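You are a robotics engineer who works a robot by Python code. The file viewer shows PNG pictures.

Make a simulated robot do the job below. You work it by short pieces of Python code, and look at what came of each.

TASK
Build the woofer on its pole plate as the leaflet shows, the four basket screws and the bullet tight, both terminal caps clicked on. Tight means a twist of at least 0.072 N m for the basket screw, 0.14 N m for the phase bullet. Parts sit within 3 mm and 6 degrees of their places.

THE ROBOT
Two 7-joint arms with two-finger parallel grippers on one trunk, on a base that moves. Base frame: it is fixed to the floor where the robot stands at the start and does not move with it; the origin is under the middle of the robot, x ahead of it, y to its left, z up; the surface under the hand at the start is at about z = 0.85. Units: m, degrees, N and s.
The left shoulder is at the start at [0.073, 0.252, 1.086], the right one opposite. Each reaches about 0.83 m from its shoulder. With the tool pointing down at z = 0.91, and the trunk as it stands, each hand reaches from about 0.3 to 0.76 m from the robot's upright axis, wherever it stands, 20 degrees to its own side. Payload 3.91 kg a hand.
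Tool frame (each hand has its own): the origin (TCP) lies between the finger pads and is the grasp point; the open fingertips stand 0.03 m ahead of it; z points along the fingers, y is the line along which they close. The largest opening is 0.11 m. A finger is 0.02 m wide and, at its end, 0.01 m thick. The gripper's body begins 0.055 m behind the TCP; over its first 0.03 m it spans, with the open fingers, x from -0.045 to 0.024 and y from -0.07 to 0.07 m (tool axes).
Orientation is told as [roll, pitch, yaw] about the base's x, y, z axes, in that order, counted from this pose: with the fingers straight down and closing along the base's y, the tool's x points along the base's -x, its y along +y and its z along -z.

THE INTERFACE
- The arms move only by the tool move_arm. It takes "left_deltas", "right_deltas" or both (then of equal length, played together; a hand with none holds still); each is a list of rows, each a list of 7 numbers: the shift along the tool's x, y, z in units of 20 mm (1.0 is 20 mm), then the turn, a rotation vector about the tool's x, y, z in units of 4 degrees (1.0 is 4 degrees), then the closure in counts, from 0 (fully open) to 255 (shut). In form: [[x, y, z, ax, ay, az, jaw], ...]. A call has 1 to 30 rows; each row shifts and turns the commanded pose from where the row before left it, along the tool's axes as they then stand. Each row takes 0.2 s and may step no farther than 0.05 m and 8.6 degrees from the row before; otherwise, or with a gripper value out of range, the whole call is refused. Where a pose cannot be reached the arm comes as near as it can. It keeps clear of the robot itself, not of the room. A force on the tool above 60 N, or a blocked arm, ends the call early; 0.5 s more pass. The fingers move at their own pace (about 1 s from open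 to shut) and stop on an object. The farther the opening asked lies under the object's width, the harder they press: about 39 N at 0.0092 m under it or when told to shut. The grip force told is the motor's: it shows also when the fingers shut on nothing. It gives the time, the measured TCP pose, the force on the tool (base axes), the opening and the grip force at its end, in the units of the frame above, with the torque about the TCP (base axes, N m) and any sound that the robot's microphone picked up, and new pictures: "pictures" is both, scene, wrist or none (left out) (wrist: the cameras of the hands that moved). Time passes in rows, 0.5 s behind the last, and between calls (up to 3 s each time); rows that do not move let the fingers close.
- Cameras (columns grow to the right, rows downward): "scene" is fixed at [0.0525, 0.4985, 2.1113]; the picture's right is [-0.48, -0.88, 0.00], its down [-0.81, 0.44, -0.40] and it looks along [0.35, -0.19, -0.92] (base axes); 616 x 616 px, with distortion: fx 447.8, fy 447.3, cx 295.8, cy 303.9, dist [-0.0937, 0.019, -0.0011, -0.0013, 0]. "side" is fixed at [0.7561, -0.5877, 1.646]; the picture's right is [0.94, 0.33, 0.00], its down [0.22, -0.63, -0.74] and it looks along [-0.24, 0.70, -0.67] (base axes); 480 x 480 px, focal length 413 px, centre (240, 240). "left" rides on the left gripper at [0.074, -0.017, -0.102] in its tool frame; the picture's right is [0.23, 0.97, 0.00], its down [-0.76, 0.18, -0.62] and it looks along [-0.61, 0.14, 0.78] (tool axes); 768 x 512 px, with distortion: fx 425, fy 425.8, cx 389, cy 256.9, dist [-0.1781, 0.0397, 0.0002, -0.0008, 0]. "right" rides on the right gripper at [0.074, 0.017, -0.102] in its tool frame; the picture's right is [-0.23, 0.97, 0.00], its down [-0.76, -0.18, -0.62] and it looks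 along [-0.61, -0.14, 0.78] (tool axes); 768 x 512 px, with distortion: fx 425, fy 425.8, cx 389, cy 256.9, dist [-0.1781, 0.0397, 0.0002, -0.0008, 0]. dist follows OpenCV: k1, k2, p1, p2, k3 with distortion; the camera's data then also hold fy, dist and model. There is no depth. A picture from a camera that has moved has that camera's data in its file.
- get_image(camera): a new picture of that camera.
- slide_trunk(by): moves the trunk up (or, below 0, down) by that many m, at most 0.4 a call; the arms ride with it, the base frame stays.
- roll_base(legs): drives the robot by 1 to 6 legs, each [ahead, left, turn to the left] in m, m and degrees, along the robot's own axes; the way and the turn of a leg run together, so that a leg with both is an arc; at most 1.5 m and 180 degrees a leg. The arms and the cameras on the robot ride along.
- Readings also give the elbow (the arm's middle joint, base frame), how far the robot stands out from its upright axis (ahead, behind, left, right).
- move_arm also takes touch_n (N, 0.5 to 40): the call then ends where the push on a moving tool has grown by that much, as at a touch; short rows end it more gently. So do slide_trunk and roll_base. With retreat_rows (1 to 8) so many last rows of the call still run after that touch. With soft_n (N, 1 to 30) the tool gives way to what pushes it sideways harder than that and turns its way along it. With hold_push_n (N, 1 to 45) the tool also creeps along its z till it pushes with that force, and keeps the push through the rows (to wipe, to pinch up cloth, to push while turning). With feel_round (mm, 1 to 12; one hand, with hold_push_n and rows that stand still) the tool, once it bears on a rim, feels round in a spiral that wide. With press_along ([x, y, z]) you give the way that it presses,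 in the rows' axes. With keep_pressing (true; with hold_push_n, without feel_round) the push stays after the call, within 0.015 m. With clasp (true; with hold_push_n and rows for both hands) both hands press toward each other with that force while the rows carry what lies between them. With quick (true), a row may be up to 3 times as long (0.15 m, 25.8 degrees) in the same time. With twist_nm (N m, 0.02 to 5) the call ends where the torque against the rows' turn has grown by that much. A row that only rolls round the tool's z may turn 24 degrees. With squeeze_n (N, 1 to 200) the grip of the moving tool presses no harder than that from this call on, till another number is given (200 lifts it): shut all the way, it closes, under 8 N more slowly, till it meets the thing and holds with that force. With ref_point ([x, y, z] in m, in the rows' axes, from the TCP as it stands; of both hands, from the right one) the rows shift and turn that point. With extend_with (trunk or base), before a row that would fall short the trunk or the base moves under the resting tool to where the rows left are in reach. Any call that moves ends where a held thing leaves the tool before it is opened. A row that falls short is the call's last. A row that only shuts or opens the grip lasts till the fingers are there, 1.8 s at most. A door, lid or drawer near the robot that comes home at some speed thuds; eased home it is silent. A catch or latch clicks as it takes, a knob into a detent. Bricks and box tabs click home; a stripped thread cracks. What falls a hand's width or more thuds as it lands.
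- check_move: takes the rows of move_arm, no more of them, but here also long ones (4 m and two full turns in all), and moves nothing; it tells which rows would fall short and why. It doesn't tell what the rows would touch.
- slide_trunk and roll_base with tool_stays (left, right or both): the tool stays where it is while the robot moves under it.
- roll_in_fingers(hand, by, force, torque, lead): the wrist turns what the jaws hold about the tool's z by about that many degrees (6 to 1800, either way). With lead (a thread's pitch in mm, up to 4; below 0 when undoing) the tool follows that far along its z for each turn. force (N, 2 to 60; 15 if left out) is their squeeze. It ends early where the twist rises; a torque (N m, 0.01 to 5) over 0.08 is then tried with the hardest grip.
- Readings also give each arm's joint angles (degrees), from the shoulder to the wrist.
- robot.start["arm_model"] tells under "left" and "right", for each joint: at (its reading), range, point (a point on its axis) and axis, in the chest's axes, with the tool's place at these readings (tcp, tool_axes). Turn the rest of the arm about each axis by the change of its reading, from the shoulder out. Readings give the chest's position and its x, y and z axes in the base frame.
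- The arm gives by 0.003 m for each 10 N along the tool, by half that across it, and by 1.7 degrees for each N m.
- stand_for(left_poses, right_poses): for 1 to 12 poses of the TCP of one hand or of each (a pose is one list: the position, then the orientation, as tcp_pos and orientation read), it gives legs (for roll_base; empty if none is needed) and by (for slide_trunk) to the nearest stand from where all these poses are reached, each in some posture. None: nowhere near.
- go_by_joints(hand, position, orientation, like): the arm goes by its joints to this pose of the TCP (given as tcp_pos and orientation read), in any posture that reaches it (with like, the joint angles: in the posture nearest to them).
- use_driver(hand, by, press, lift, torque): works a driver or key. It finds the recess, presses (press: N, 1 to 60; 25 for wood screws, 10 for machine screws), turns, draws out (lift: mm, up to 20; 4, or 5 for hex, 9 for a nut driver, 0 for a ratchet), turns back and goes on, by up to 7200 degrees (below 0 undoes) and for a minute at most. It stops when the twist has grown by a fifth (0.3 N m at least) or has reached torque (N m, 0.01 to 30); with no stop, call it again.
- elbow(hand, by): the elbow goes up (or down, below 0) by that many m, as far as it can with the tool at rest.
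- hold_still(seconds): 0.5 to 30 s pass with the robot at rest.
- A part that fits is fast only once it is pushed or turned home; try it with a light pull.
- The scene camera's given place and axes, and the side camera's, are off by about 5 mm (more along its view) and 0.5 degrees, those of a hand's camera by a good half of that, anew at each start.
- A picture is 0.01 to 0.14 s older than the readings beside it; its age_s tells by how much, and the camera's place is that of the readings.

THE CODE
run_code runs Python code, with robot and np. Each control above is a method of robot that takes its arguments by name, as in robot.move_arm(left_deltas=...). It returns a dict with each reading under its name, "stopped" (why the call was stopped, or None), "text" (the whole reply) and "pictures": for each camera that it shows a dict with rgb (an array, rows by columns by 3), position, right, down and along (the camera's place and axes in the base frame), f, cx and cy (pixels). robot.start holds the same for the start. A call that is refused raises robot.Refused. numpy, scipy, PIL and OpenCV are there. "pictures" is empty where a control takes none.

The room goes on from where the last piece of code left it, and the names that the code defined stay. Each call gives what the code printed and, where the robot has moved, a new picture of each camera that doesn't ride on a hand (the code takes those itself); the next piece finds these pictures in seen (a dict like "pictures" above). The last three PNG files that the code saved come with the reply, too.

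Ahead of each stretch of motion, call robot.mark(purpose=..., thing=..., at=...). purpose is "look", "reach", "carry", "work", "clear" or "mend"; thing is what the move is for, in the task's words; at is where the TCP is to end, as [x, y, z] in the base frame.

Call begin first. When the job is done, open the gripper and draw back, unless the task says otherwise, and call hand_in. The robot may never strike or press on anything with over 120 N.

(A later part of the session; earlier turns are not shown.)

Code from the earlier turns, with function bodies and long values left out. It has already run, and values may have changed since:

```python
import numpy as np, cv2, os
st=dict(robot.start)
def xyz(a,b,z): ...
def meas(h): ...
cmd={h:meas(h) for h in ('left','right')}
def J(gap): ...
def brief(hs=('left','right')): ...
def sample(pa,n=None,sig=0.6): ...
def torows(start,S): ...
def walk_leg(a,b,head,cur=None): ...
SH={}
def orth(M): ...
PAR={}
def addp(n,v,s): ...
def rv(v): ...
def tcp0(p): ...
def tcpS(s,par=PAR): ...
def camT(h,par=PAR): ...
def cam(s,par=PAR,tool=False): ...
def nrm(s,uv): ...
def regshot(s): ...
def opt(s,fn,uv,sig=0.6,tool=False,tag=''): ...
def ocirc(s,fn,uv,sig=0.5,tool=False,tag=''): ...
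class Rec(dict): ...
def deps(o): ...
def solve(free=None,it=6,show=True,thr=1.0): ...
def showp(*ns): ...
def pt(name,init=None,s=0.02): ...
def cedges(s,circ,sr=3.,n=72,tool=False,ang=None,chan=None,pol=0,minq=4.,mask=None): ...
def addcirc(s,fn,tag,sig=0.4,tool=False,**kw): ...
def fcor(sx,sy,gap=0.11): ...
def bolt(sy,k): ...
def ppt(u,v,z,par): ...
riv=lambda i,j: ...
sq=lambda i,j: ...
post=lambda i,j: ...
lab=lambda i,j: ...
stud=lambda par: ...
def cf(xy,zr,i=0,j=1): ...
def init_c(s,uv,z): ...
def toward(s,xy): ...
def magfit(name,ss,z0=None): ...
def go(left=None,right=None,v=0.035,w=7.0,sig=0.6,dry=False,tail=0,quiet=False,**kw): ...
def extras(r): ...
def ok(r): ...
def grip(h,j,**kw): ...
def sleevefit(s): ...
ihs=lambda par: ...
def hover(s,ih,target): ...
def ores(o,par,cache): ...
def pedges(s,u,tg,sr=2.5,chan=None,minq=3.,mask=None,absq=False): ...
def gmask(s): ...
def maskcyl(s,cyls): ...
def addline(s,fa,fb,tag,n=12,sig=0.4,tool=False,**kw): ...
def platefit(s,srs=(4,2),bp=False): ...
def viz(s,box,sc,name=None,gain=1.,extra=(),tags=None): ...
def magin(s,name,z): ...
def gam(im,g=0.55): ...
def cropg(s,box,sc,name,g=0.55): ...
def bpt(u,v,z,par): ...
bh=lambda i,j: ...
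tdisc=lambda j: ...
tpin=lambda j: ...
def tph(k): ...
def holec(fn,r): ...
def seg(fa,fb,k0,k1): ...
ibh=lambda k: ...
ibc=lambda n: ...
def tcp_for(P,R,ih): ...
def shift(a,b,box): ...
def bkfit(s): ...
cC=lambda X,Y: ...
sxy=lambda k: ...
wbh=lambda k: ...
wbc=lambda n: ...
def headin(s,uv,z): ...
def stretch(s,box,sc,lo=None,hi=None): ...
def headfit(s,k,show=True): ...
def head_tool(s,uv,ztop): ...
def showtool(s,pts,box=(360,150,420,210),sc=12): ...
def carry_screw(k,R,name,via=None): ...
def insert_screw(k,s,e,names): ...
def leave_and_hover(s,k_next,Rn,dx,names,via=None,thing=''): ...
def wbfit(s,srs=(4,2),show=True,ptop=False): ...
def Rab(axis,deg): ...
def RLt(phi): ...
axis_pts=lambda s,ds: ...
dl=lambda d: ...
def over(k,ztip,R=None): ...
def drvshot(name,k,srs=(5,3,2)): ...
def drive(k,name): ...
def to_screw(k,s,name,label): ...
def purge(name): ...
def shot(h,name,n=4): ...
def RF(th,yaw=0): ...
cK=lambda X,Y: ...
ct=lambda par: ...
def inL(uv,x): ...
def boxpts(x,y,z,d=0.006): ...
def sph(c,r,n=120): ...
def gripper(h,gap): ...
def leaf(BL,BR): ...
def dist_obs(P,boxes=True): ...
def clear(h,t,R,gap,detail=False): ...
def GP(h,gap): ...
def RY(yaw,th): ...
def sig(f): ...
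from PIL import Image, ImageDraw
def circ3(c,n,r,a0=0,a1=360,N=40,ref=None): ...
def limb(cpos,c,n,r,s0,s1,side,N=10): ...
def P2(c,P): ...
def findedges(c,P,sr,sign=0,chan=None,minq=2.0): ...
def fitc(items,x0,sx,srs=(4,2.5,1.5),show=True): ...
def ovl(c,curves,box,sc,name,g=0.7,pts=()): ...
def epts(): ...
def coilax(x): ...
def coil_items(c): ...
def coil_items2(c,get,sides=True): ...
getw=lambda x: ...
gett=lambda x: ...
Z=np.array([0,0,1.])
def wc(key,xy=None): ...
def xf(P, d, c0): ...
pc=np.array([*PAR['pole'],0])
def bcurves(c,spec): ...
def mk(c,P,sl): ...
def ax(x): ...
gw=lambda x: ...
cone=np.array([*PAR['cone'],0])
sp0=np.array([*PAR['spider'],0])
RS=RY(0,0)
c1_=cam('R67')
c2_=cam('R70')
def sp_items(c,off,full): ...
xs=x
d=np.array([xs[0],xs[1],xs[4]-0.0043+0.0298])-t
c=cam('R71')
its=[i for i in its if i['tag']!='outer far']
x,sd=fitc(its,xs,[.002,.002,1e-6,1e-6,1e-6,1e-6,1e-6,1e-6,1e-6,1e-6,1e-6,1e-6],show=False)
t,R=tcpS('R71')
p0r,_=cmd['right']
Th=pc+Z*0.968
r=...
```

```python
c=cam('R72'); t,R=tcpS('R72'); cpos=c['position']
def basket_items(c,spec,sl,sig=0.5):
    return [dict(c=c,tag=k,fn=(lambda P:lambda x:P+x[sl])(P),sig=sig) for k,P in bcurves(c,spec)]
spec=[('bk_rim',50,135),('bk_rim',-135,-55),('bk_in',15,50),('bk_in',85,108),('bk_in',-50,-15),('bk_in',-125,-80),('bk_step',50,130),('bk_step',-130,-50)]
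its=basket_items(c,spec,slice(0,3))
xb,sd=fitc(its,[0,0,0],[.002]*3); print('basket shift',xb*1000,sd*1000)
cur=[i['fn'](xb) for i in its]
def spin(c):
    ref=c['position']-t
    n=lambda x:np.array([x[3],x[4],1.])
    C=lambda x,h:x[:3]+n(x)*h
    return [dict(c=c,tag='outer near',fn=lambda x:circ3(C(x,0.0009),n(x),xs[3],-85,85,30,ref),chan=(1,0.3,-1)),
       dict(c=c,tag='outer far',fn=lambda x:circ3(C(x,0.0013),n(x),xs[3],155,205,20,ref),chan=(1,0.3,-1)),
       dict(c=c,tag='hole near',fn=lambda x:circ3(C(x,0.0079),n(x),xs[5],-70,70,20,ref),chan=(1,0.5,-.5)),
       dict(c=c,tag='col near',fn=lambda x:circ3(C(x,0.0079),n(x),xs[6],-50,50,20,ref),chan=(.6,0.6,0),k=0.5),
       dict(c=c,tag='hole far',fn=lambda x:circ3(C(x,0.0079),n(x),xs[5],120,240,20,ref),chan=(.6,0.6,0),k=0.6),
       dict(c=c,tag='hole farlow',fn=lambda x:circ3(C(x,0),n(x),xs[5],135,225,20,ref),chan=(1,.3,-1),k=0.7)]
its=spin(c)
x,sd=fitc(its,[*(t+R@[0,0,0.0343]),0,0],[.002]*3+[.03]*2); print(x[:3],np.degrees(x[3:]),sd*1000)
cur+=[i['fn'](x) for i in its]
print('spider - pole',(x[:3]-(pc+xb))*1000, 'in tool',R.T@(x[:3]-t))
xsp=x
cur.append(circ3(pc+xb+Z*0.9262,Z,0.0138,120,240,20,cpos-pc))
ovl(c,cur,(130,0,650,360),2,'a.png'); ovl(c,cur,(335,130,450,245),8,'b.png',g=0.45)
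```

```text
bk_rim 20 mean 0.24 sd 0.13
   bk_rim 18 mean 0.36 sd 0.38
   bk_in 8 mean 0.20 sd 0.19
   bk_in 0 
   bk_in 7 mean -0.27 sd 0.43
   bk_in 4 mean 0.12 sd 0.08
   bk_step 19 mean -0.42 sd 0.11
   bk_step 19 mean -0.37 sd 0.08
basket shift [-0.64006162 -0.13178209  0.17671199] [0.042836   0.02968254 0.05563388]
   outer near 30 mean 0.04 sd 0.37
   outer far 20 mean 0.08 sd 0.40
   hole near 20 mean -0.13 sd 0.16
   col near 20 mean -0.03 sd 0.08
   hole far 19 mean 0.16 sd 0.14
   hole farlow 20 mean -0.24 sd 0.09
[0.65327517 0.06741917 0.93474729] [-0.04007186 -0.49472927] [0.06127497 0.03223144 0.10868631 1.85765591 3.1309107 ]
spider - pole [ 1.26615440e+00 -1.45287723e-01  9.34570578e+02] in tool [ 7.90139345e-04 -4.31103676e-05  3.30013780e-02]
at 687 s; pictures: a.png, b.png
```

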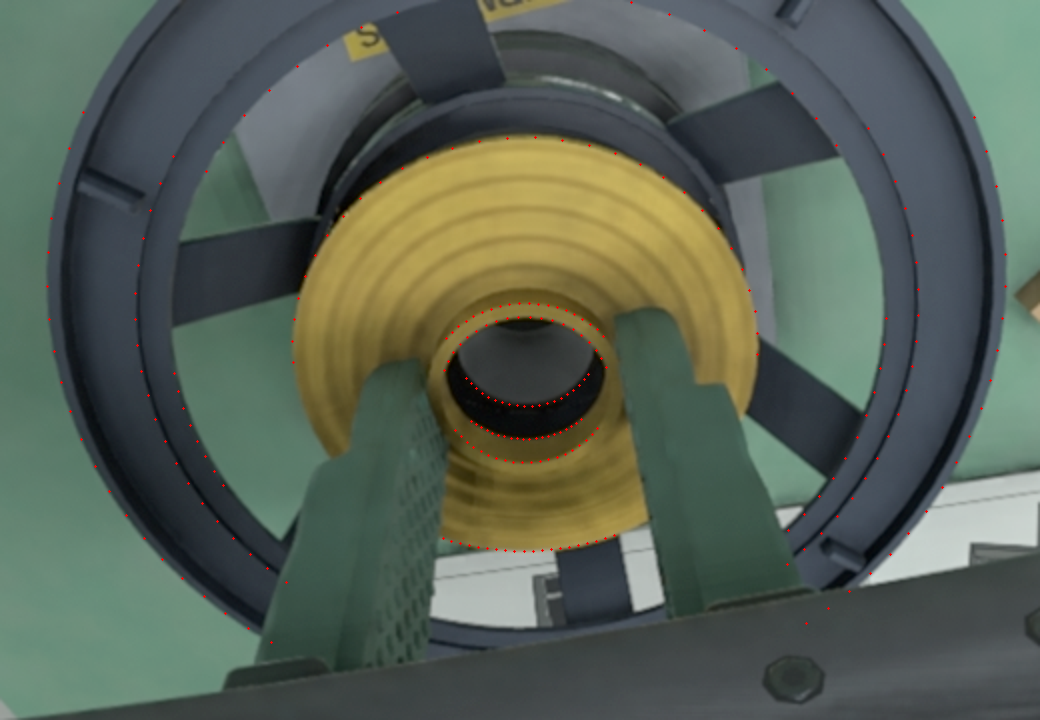

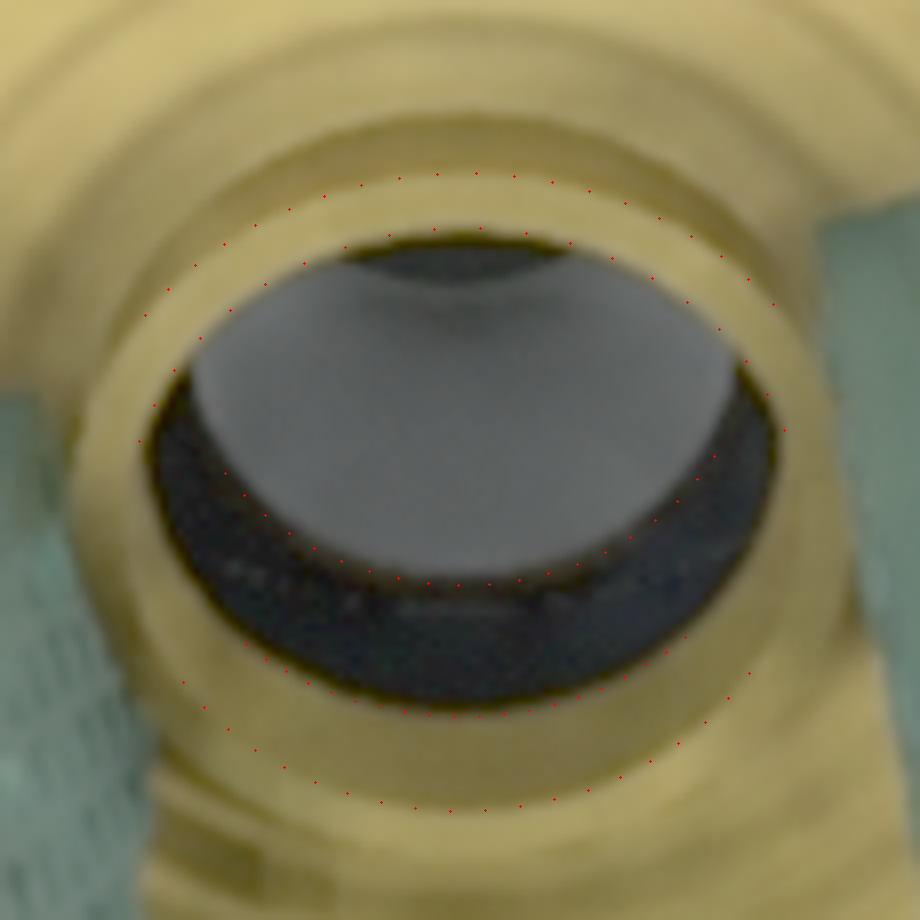

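```python
p0r,_=cmd['right']; zs=meas('right')[0][2]
d=np.array([-0.00145,0.00015,0])
r=go(right=[(p0r+d-Z*0.004,RS,None,0.002),(p0r+d-Z*0.0285,RS,None,0.0025)],touch_n=3); print(r['stopped'], meas('right')[0][2]-zs)
shot('right','R73',4); regshot('R73')
cropg('R73',(130,0,650,400),2,'a.png',g=0.6)
```

```text
STOPPED: stopped in row 7 (right hand): the force on the tool changed by as much as was asked; the commanded pose now lies on the row's line, as far along as the tool got 
TEXT: ["stopped in row 7 (right hand): the force on the tool changed by as much as was asked; the commanded pose now lies on the row's line, as far along as the tool got"]
right ab [ 0.6359 -0.1556] [0.6511, 0.0679, 0.959] [0.2, -0.4, 19.6] F [1.1, 1.0, 0.2] T [-0.03, -0.03, 0.01] gap 0.0338 grip 13.9 err [0. 0. 0.] q [96.7, 9.1, -87.0, 71.3, -99.9, 87.9, -117.7]
stopped in row 7 (right hand): the force on the tool changed by as much as was asked; the commanded pose now lies on the row's line, as far along as the tool got -0.008700000000000041
at 689 s; pictures: scene, side, a.png
```

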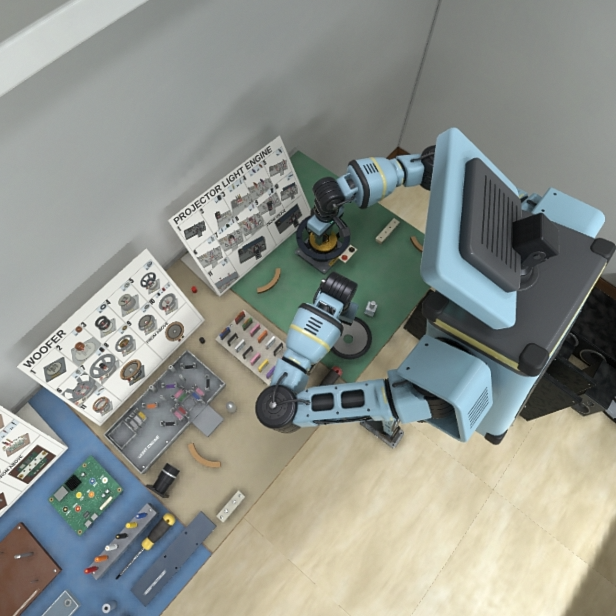

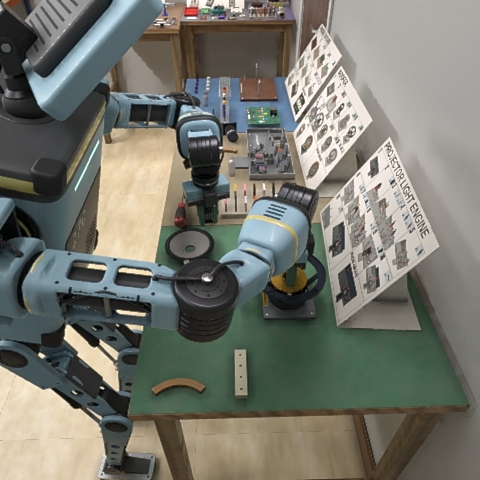

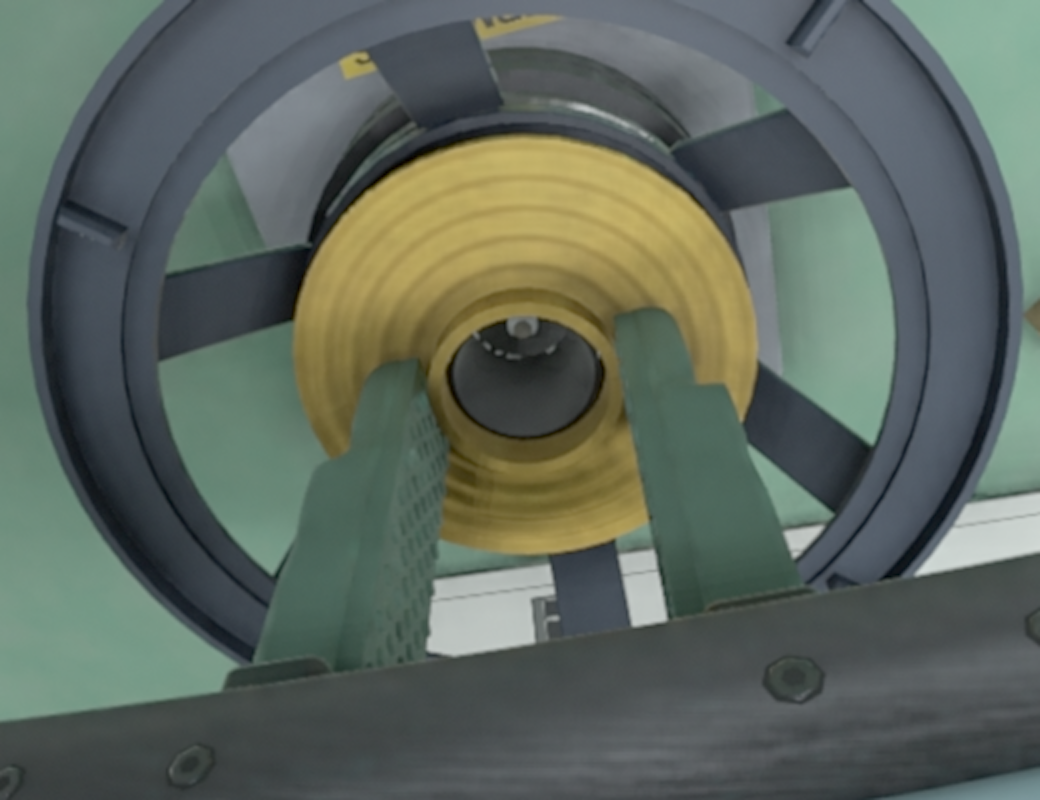

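```python
c=cam('R73'); t,R=tcpS('R73'); cpos=c['position']
its=basket_items(c,spec,slice(0,3))
xb,sd=fitc(its,[0,0,0],[.002]*3,show=False); print('basket shift',xb*1000)
its=spin(c)
x,sd=fitc(its,[*(t+R@[0,0,0.0333]),0,0],[.002]*3+[.05]*2); print(x[:3],np.degrees(x[3:]))
print('spider - pole',(x[:3]-(pc+xb))*1000, 'in tool',R.T@(x[:3]-t))
# coil top inner edge
itc=[dict(c=c,tag='coil in',fn=lambda y:circ3(y[:3],Z,0.0130,95,265,30,cpos-pc),chan=(1,1,1),k=0.5,minq=1)]
y,sd=fitc(itc,pc+xb+Z*0.9262,[.001,.001,.0005]); print((y-pc-xb)*1000,sd*1000)
ovl(c,[itc[0]['fn'](y),its[5]['fn'](x)],(335,130,450,245),8,'b.png',g=0.45)
ovl(c,[],(335,130,450,245),8,'a.png',g=0.45)
```

```text
basket shift [-0.29061597 -0.3854735   0.1947081 ]
   outer near 30 mean 0.03 sd 0.25
   outer far 20 mean 0.11 sd 0.21
   hole near 20 mean -0.11 sd 0.18
   col near 20 mean -0.07 sd 0.13
   hole far 18 mean 0.09 sd 0.14
   hole farlow 20 mean -0.27 sd 0.10
[0.65119756 0.06732804 0.92666433] [-1.06032103 -0.60640153]
spider - pole [-1.16090364e+00  1.72759379e-02  9.26469623e+02] in tool [ 6.53436268e-04 -7.39347331e-05  3.30469458e-02]
   coil in 30 mean 0.01 sd 0.10
[-1.20269246e-01 -2.69735673e-02  9.26342677e+02] [0.29345019 0.05945715 0.42068901]
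at 689 s; pictures: b.png, a.png
```

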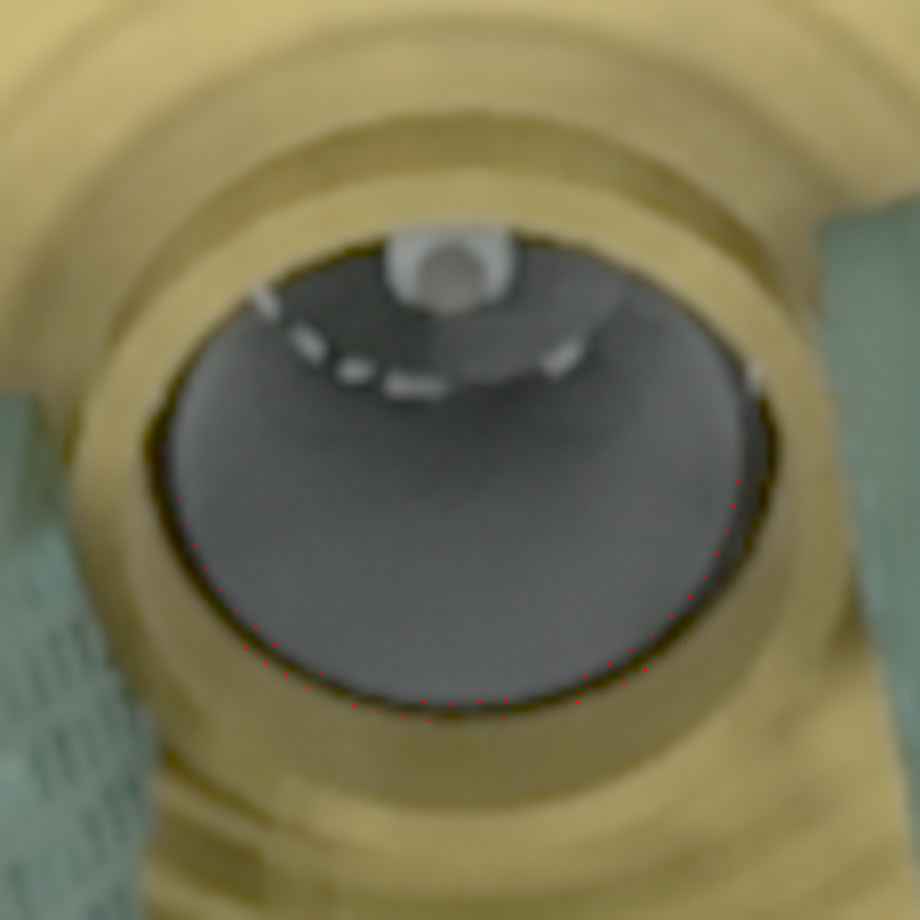

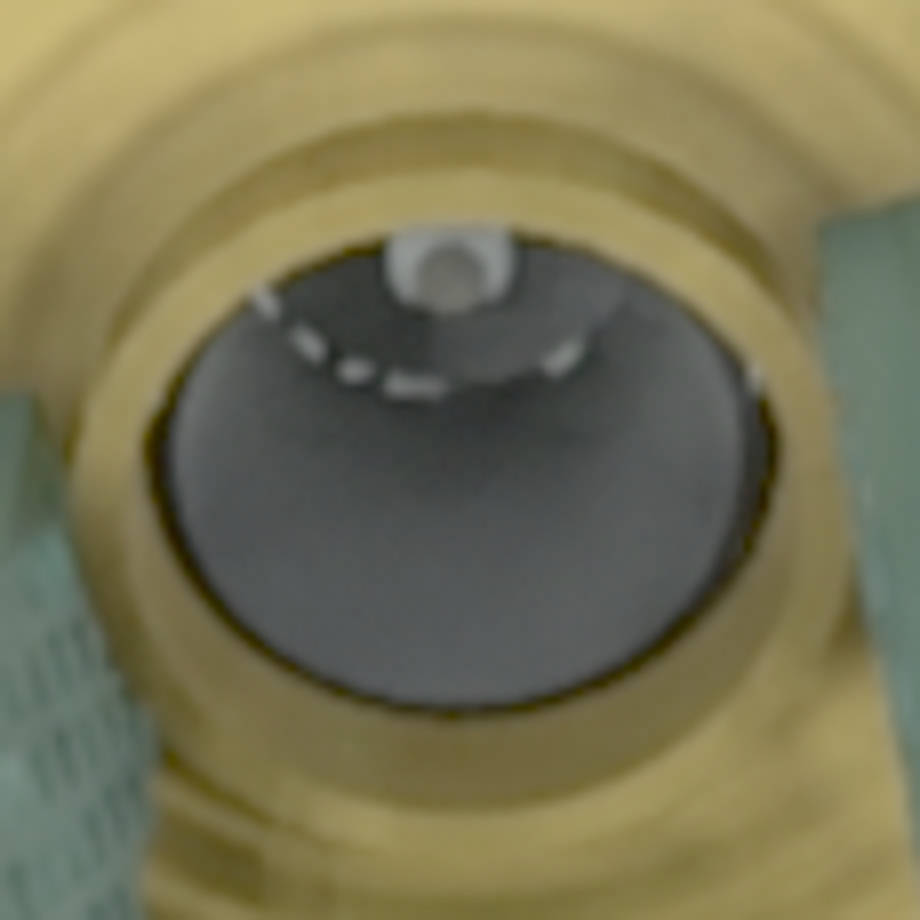

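```python
def spider_err(name):
    global t
    shot('right',name,4); regshot(name)
    c=cam(name); t,R=tcpS(name)
    xb,sd=fitc(basket_items(c,spec,slice(0,3)),[0,0,0],[.002]*3,show=False)
    x,sd=fitc(spin(c),[*(t+R@[0,0,0.0333]),0,0],[.002]*3+[.05]*2,show=False)
    e=x[:3]-(pc+xb); print('spider - pole',np.round(e*1000,2),np.degrees(x[3:]),'in tool',np.round(R.T@(x[:3]-t)*1000,2)); return e
robot.mark(purpose='mend',thing='spider',at=(pc+Z*0.9433).tolist())
p0r,Rr=cmd['right']
r=go(right=[(p0r+[0.0010,0,0.0008],Rr,None,0.002)])
e=spider_err('R74')
if np.hypot(*e[:2])<0.0006:
    robot.mark(purpose='carry',thing='spider',at=(pc+Z*0.942).tolist())
    p0r,Rr=cmd['right']
    r=go(right=[(p0r-Z*(e[2]-0.909+0.003),Rr,None,0.0025)],touch_n=3); print(r['stopped'])
    e=spider_err('R75')
    cropg('R75',(130,0,650,400),2,'a.png',g=0.6)
```

```text
right ab [ 0.6368 -0.1557] [0.652, 0.0681, 0.9601] [0.2, -0.3, 19.5] F [-0.1, 0.1, -0.5] T [-0.02, 0.01, 0.01] gap 0.0338 grip 14.2 err [-0.1  0.2  0.3] q [96.8, 9.0, -86.9, 70.8, -99.7, 88.0, -118.0]
spider - pole [1.3000e-01 3.8000e-01 9.2757e+02] [-0.87186748 -0.77382796] in tool [ 0.68 -0.06 32.99]
STOPPED: stopped in row 10 (right hand): the force on the tool changed by as much as was asked; the commanded pose now lies on the row's line, as far along as the tool got 
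TEXT: ["stopped in row 10 (right hand): the force on the tool changed by as much as was asked; the commanded pose now lies on the row's line, as far along as the tool got"]
right ab [ 0.6369 -0.1567] [0.6524, 0.0672, 0.9467] [0.2, -0.4, 19.6] F [0.4, -0.7, 0.6] T [0.01, -0.03, 0.02] gap 0.0338 grip 13.5 err [0. 0. 0.] q [95.6, 8.9, -87.6, 70.3, -100.6, 86.6, -118.2]
stopped in row 10 (right hand): the force on the tool changed by as much as was asked; the commanded pose now lies on the row's line, as far along as the tool got
spider - pole [-3.1000e-01  7.0000e-02  9.1251e+02] [1.08540047 0.01505993] in tool [ 0.74 -0.08 33.12]
at 692 s; pictures: scene, side, a.png
```

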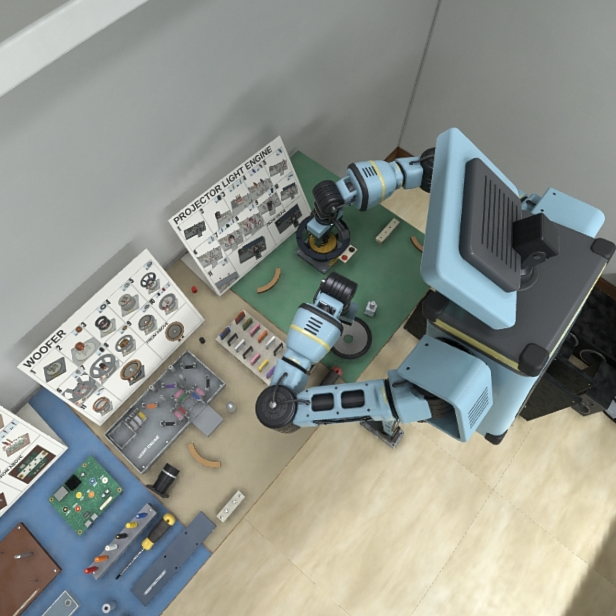

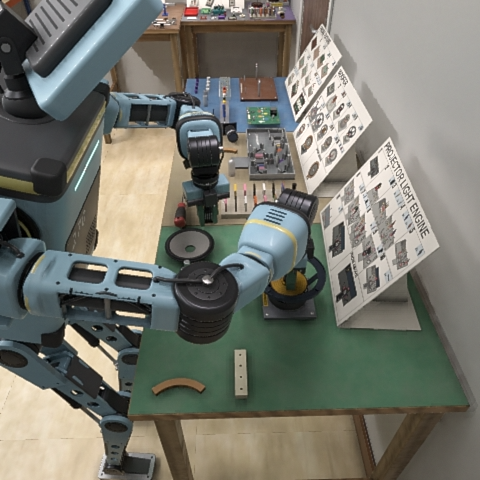

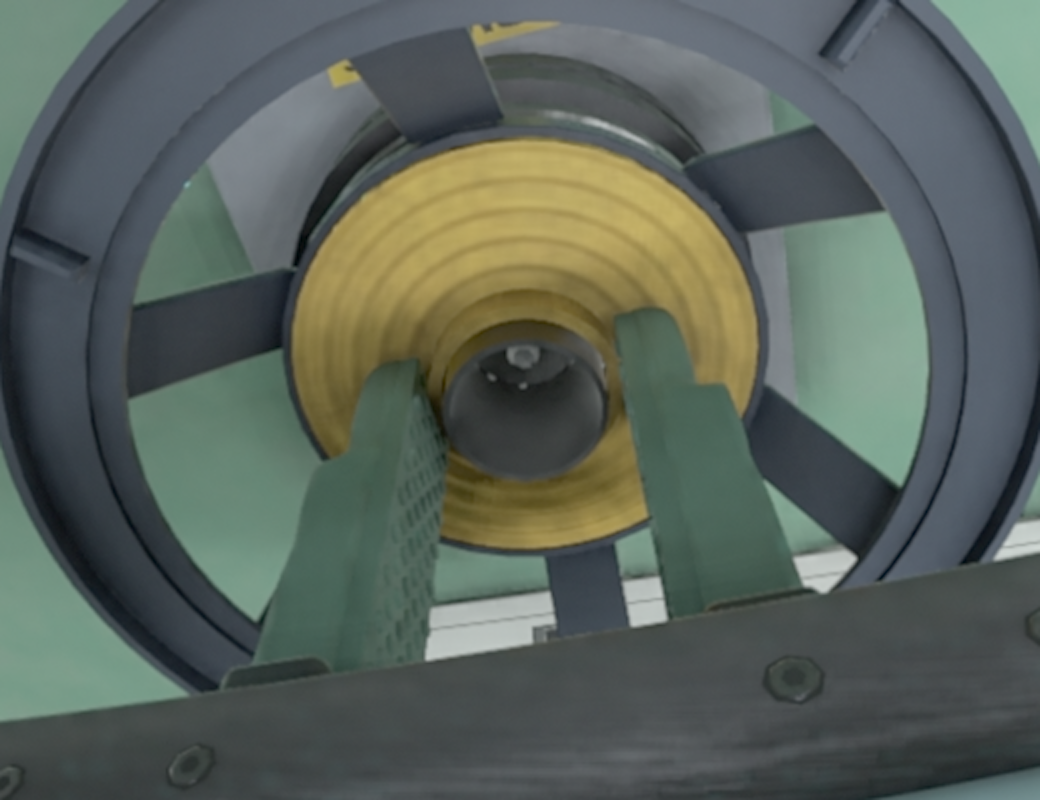

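```python
c=cam('R75'); t,R=tcpS('R75'); cpos=c['position']; ref=cpos-pc
xb,sd=fitc(basket_items(c,spec,slice(0,3)),[0,0,0],[.002]*3,show=False); print(xb*1000)
its=[i for i in spin(c) if i['tag'] in('outer near','outer far','col near')]
n_=lambda x:np.array([x[3],x[4],1.])
its+=[dict(c=c,tag='o'+str(a),fn=(lambda a:lambda x:circ3(x[:3]+n_(x)*0.0011,n_(x),xs[3],*a,10,ref))(a),chan=(1,0.3,-1)) for a in [(85,110),(-105,-85)]]
x,sd=fitc(its,[*(t+R@[0.0007,0,0.033]),0,0],[.001]*3+[.05]*2); print('spider',(x[:3]-pc-xb)*1000,np.degrees(x[3:]),R.T@(x[:3]-t))
Cc,rc=wc('bk_cup')
itl=[dict(c=c,tag='lip'+str(a),fn=(lambda a:lambda y:circ3(y[:3],Z,rc,*a,14,ref))(a),k=0.5) for a in [(85,110),(-110,-85),(150,175),(-175,-155)]]
y,sd=fitc(itl,Cc+xb,[.001,.001,.0003]); print('lip',(y-pc-xb)*1000)
ovl(c,[i['fn'](x) for i in its]+[i['fn'](y) for i in itl],(260,50,525,290),4,'a.png',g=0.5)
ovl(c,[],(260,50,525,290),4,'b.png',g=0.5)
ovl(cam('R67'),[circ3(Cc,Z,0.043,N=60),circ3(Cc-Z*0.0034,Z,0.043,N=60)],(630,0,768,175),6,'c.png',g=0.5)
```

```text
[ 0.0134288  -0.61097179  0.37361601]
   outer near 30 mean -0.04 sd 0.18
   outer far 20 mean -0.03 sd 0.05
   col near 14 mean 0.10 sd 0.25
   o(85, 110) 10 mean 0.06 sd 0.07
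   o(-105, -85) 10 mean 0.12 sd 0.20
spider [-3.37253082e-01  8.48062282e-02  9.12588507e+02] [1.11369854 0.10391234] [ 7.63117349e-04 -5.82324355e-05  3.30481087e-02]
   lip(85, 110) 14 mean 0.05 sd 0.13
   lip(-110, -85) 12 mean -0.00 sd 0.19
   lip(150, 175) 13 mean -0.20 sd 0.16
   lip(-175, -155) 14 mean 0.21 sd 0.18
lip [9.03987463e-02 3.78749158e-01 9.12866871e+02]
at 692 s; pictures: a.png, b.png, c.png
```

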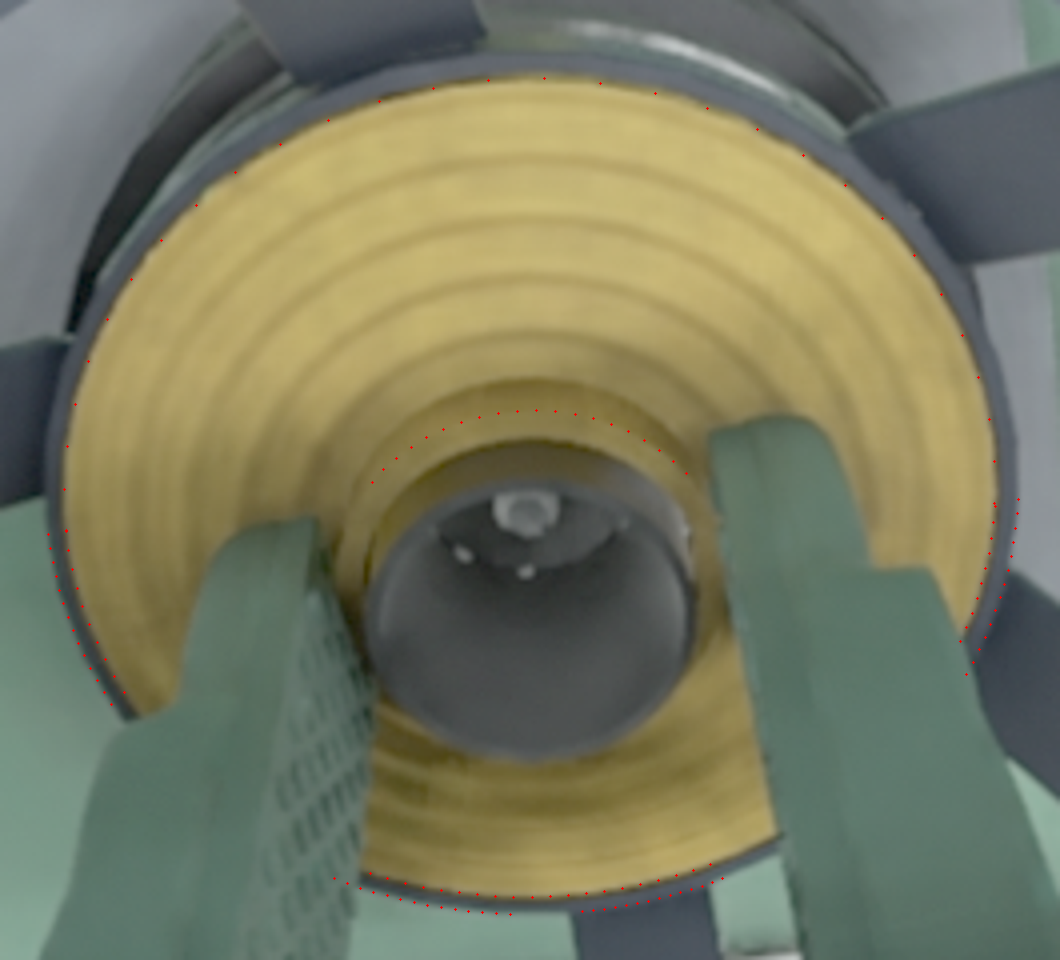

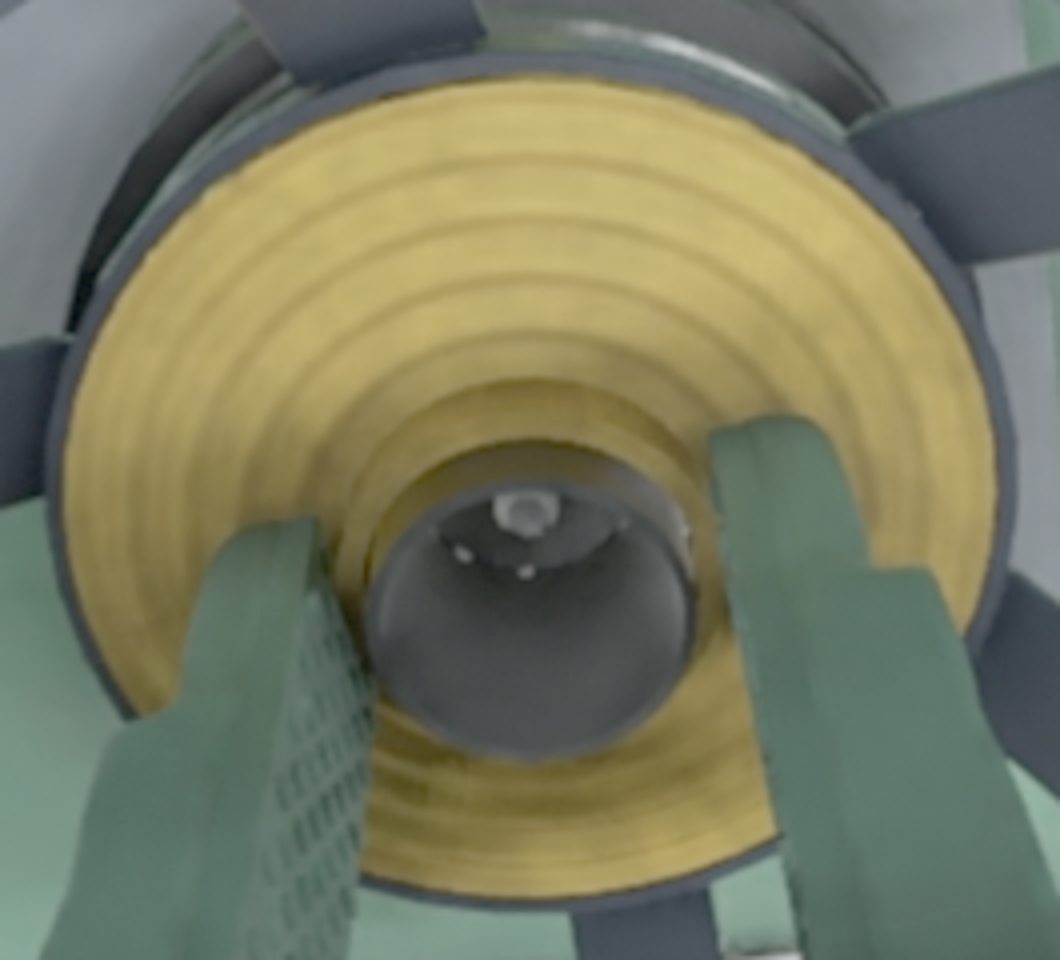

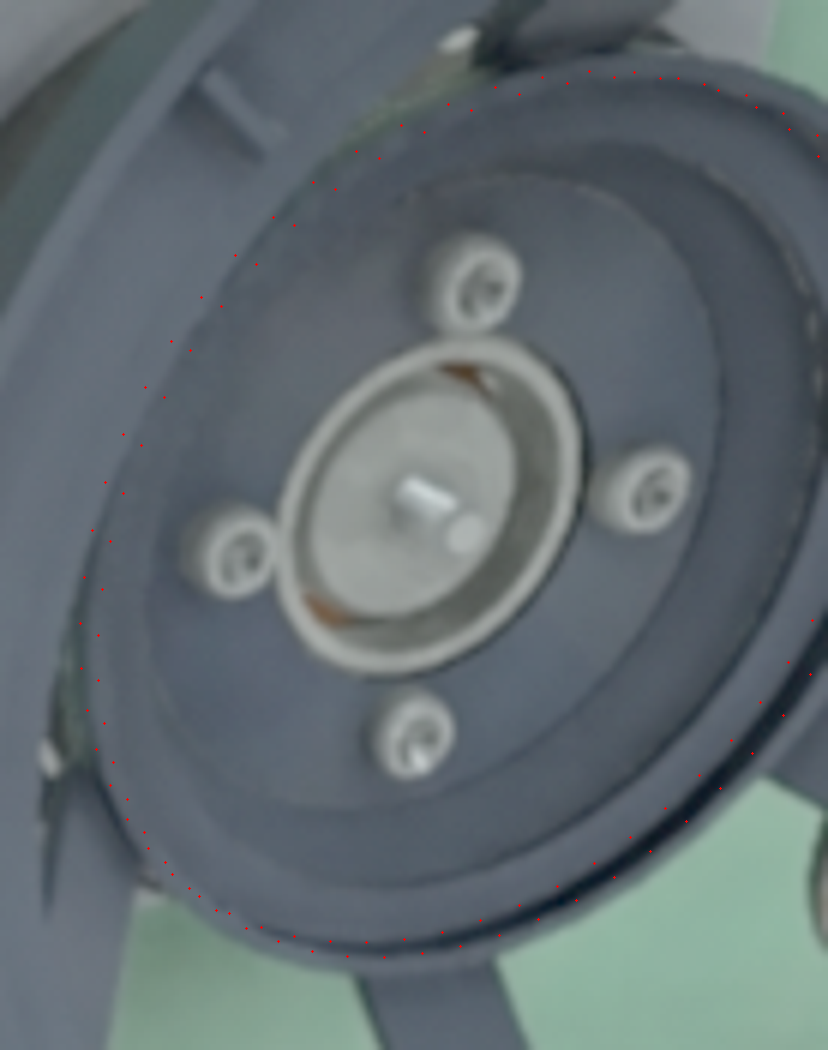

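```python
p0r,Rr=cmd['right']
d=np.array([0.0006,0.00035,0])
r=go(right=[(p0r+d+Z*0.0003,Rr,None,0.001),(p0r+d-Z*0.006,Rr,None,0.0015)],touch_n=4); print(r['stopped'])
def spider_err2(name):
    global t
    shot('right',name,4); regshot(name)
    c=cam(name); t,R=tcpS(name); ref=c['position']-pc
    xb,sd=fitc(basket_items(c,spec,slice(0,3)),[0,0,0],[.002]*3,show=False)
    its=[i for i in spin(c) if i['tag'] in('outer near','outer far','col near')]
    its+=[dict(c=c,tag='o'+str(a),fn=(lambda a:lambda x:circ3(x[:3]+n_(x)*0.0011,n_(x),xs[3],*a,10,ref))(a),chan=(1,0.3,-1)) for a in [(85,110),(-105,-85)]]
    x,sd=fitc(its,[*(t+R@[0.0007,0,0.033]),0,0],[.001]*3+[.05]*2,show=False); print('spider',(x[:3]-pc-xb)*1000,np.degrees(x[3:]),R.T@(x[:3]-t))
    ovl(c,[],(260,50,525,290),4,'b.png',g=0.5)
spider_err2('R76')
```

```text
STOPPED: stopped in row 8 (right hand): the force on the tool changed by as much as was asked; the commanded pose now lies on the row's line, as far along as the tool got 
TEXT: ["stopped in row 8 (right hand): the force on the tool changed by as much as was asked; the commanded pose now lies on the row's line, as far along as the tool got"]
right ab [ 0.638  -0.1556] [0.6531, 0.0686, 0.9406] [0.2, -0.4, 19.7] F [0.1, 0.2, -0.1] T [0.02, -0.01, 0.0] gap 0.0338 grip 13.6 err [0. 0. 0.] q [95.3, 8.6, -87.8, 69.7, -100.8, 86.3, -118.6]
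stopped in row 8 (right hand): the force on the tool changed by as much as was asked; the commanded pose now lies on the row's line, as far along as the tool got
spider [9.67079983e-01 8.00650505e-01 9.09725859e+02] [0.26035728 0.11772998] [ 7.48120015e-04 -2.05214344e-05  3.26657033e-02]
at 694 s; pictures: scene, side, b.png
```

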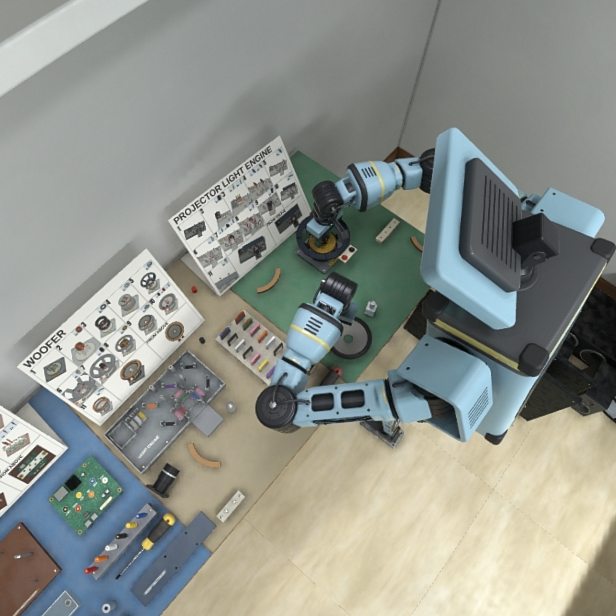

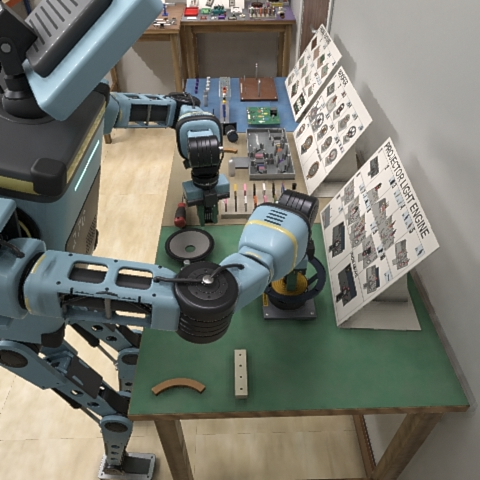

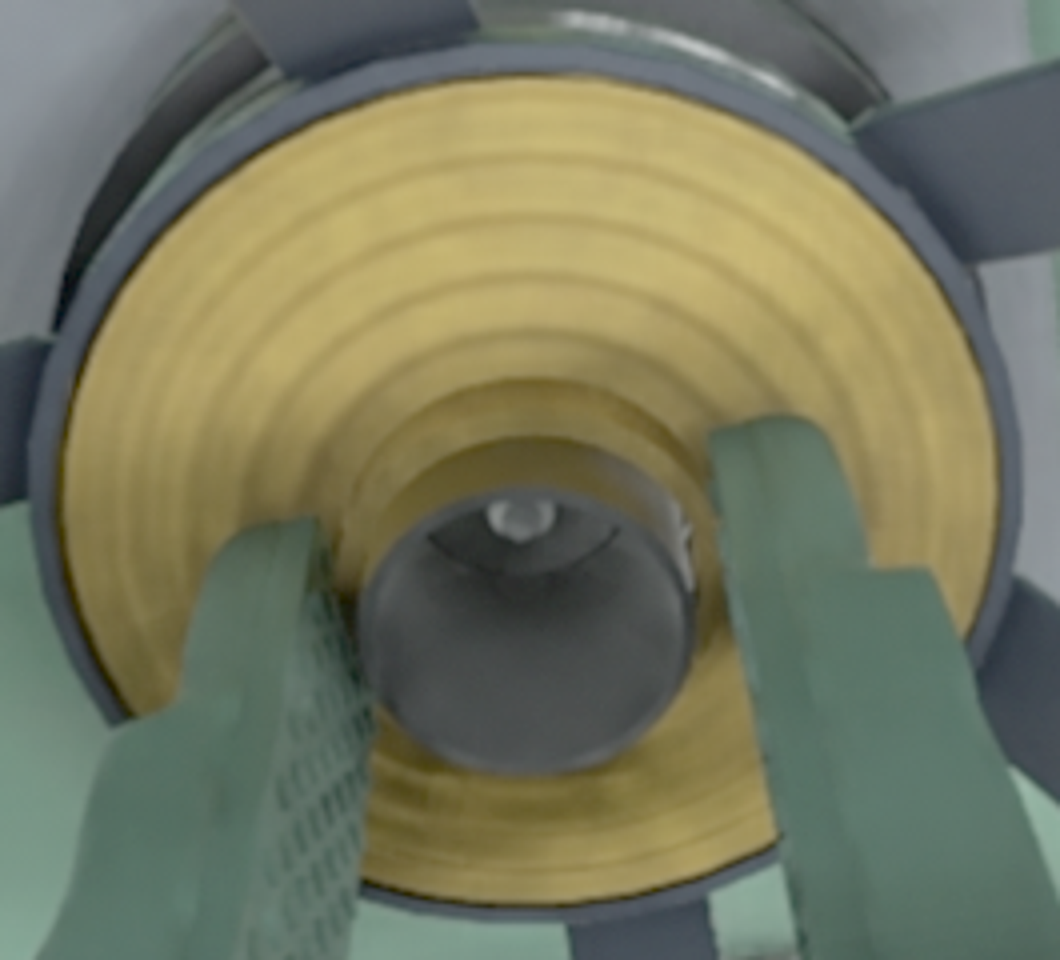

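```python
p0r,Rr=cmd['right']
Pw=xyz(0.60,-0.325,1.03)
robot.mark(purpose='clear',thing='spider',at=Pw.tolist())
r=grip('right',J(0.044))
r=go(right=[(p0r+Z*0.025,RS,None,0.012),(p0r+Z*0.075,RS,None,0.025),(Pw,RY(5,0),J(0.03),0.035)]); print(r['stopped'])
shot('right','R77',4); regshot('R77')
shot('left','L28',6); regshot('L28')
cropg('R77',(500,0,768,280),3.5,'b.png',g=0.6)
cropg('L28',(110,0,430,240),3.5,'a.png',g=0.55)
```

```text
right ab [ 0.6375 -0.1559] [0.6528, 0.0681, 0.9406] [0.2, -0.4, 19.7] F [-0.5, -0.9, 0.3] T [0.0, 0.0, 0.02] gap 0.0445 grip 0.1 err [-0.3 -0.5  0. ] q [95.3, 8.7, -87.8, 69.8, -100.8, 86.3, -118.5]
right ab [ 0.6007 -0.3245] [0.6749, -0.103, 1.0349] [-0.1, 0.1, 24.4] F [0.0, 0.1, 0.3] T [0.05, 0.02, 0.01] gap 0.0306 grip 0.1 err [0.5 0.7 4.9] q [101.2, 38.0, -82.1, 97.4, -93.6, 95.2, -125.6]
None
at 698 s; pictures: scene, side, b.png, a.png
```

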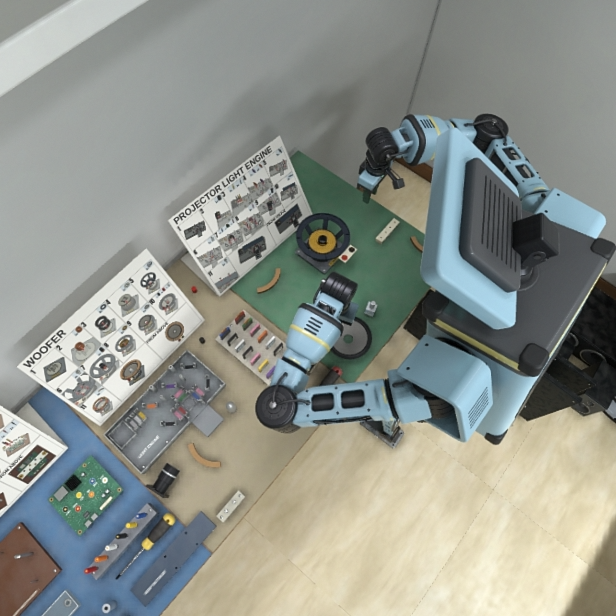

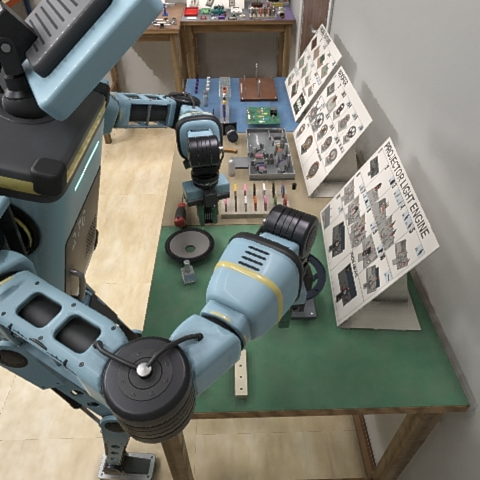

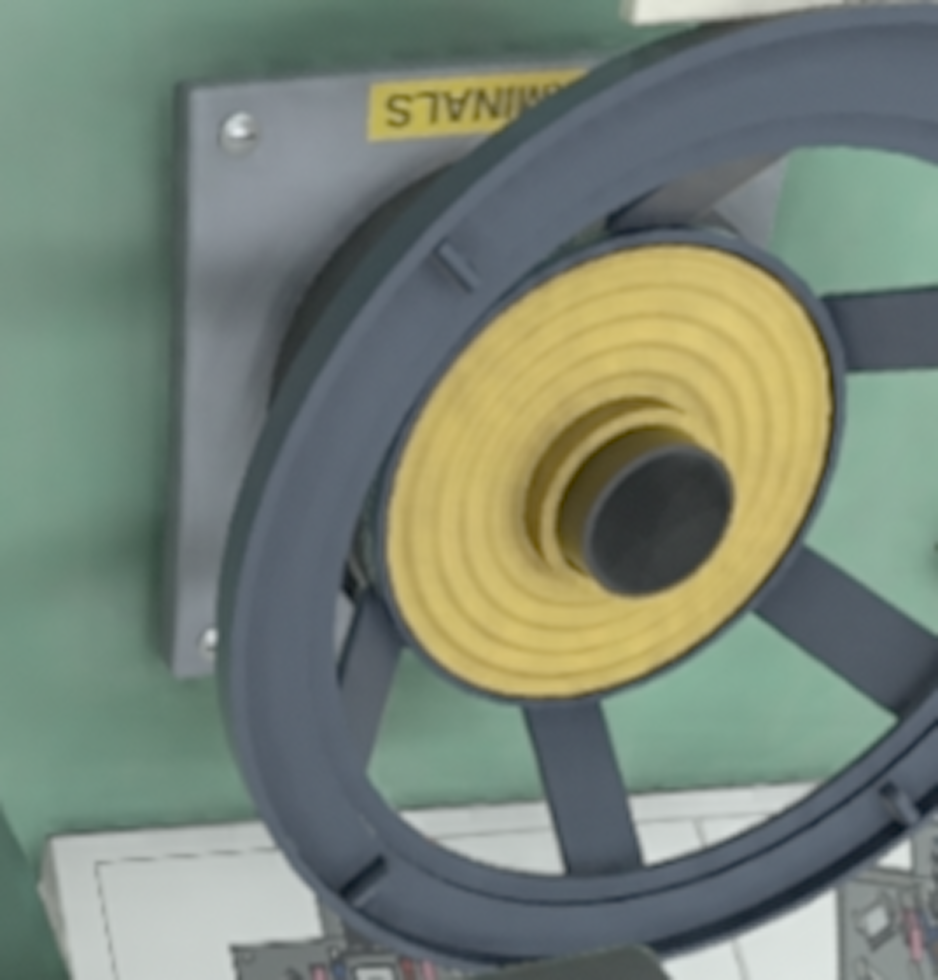

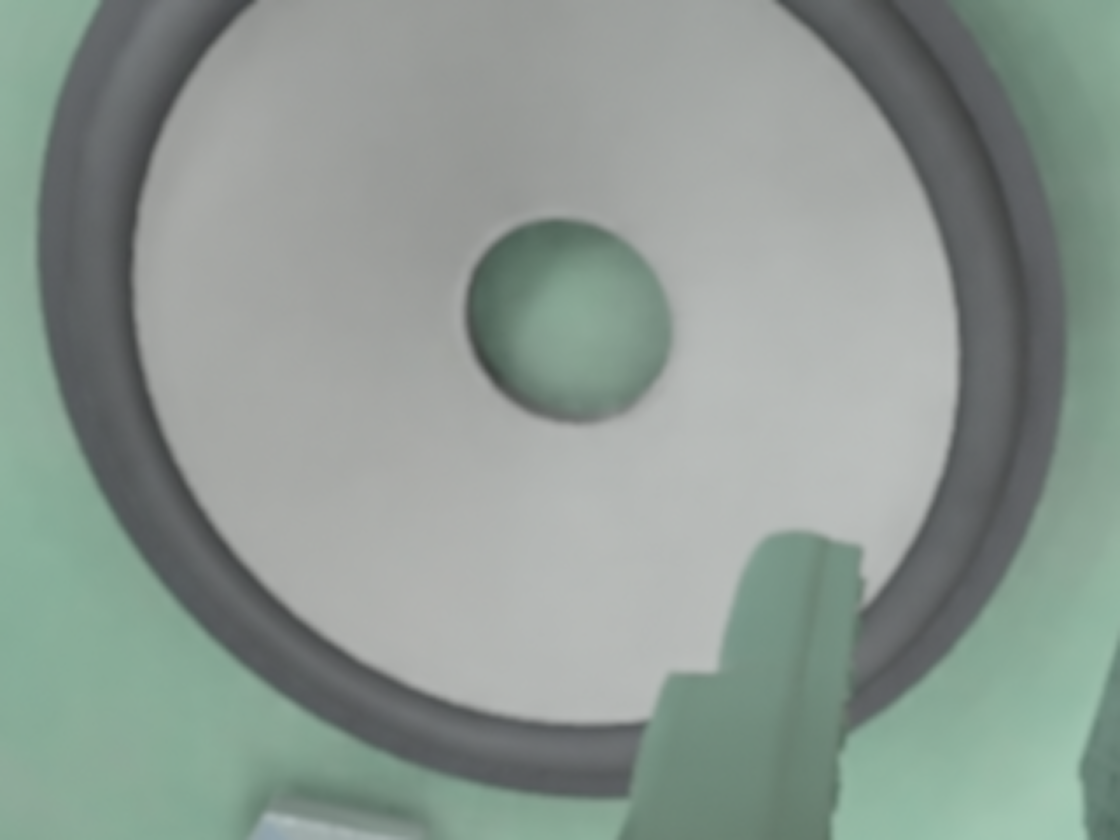

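```python
Cn=cone+Z*0.874
for s in SH:
    try: c=cam(s)
    except Exception as e: continue
    d=Cn-c['position']
    if d@c['along']<0.05: continue
    uv=P2(c,Cn[None])[0]
    if -20<uv[0]<790 and -20<uv[1]<330 and np.linalg.norm(d)<0.45: print(s,np.round(uv),'dist %.3f elev %.0f'%(np.linalg.norm(d),np.degrees(np.arcsin(-d[2]/np.linalg.norm(d)))))
def strc(c,box,sc,lo,hi,name):
    x0,y0,x1,y1=box
    im=np.clip((c['rgb'][y0:y1,x0:x1].astype(float)-lo)/(hi-lo),0,1)*255
    Image.fromarray(im.astype(np.uint8)).resize((int((x1-x0)*sc),int((y1-y0)*sc)),Image.BICUBIC).save(name)
c=cam('L28'); print(c['rgb'][220,270],c['rgb'][100,405])
strc(c,(110,0,430,240),3.5,10,80,'a.png')
```

```text
L0 [408. -16.] dist 0.337 elev 86
L9 [127. 105.] dist 0.405 elev 54
L10 [386. 322.] dist 0.337 elev 19
L12 [388. 313.] dist 0.323 elev 19
R65 [184.  -5.] dist 0.383 elev 66
L27 [263. 107.] dist 0.204 elev 66
L28 [262. 107.] dist 0.204 elev 66
[39 42 42] [39 40 41]
at 698 s; pictures: a.png
```

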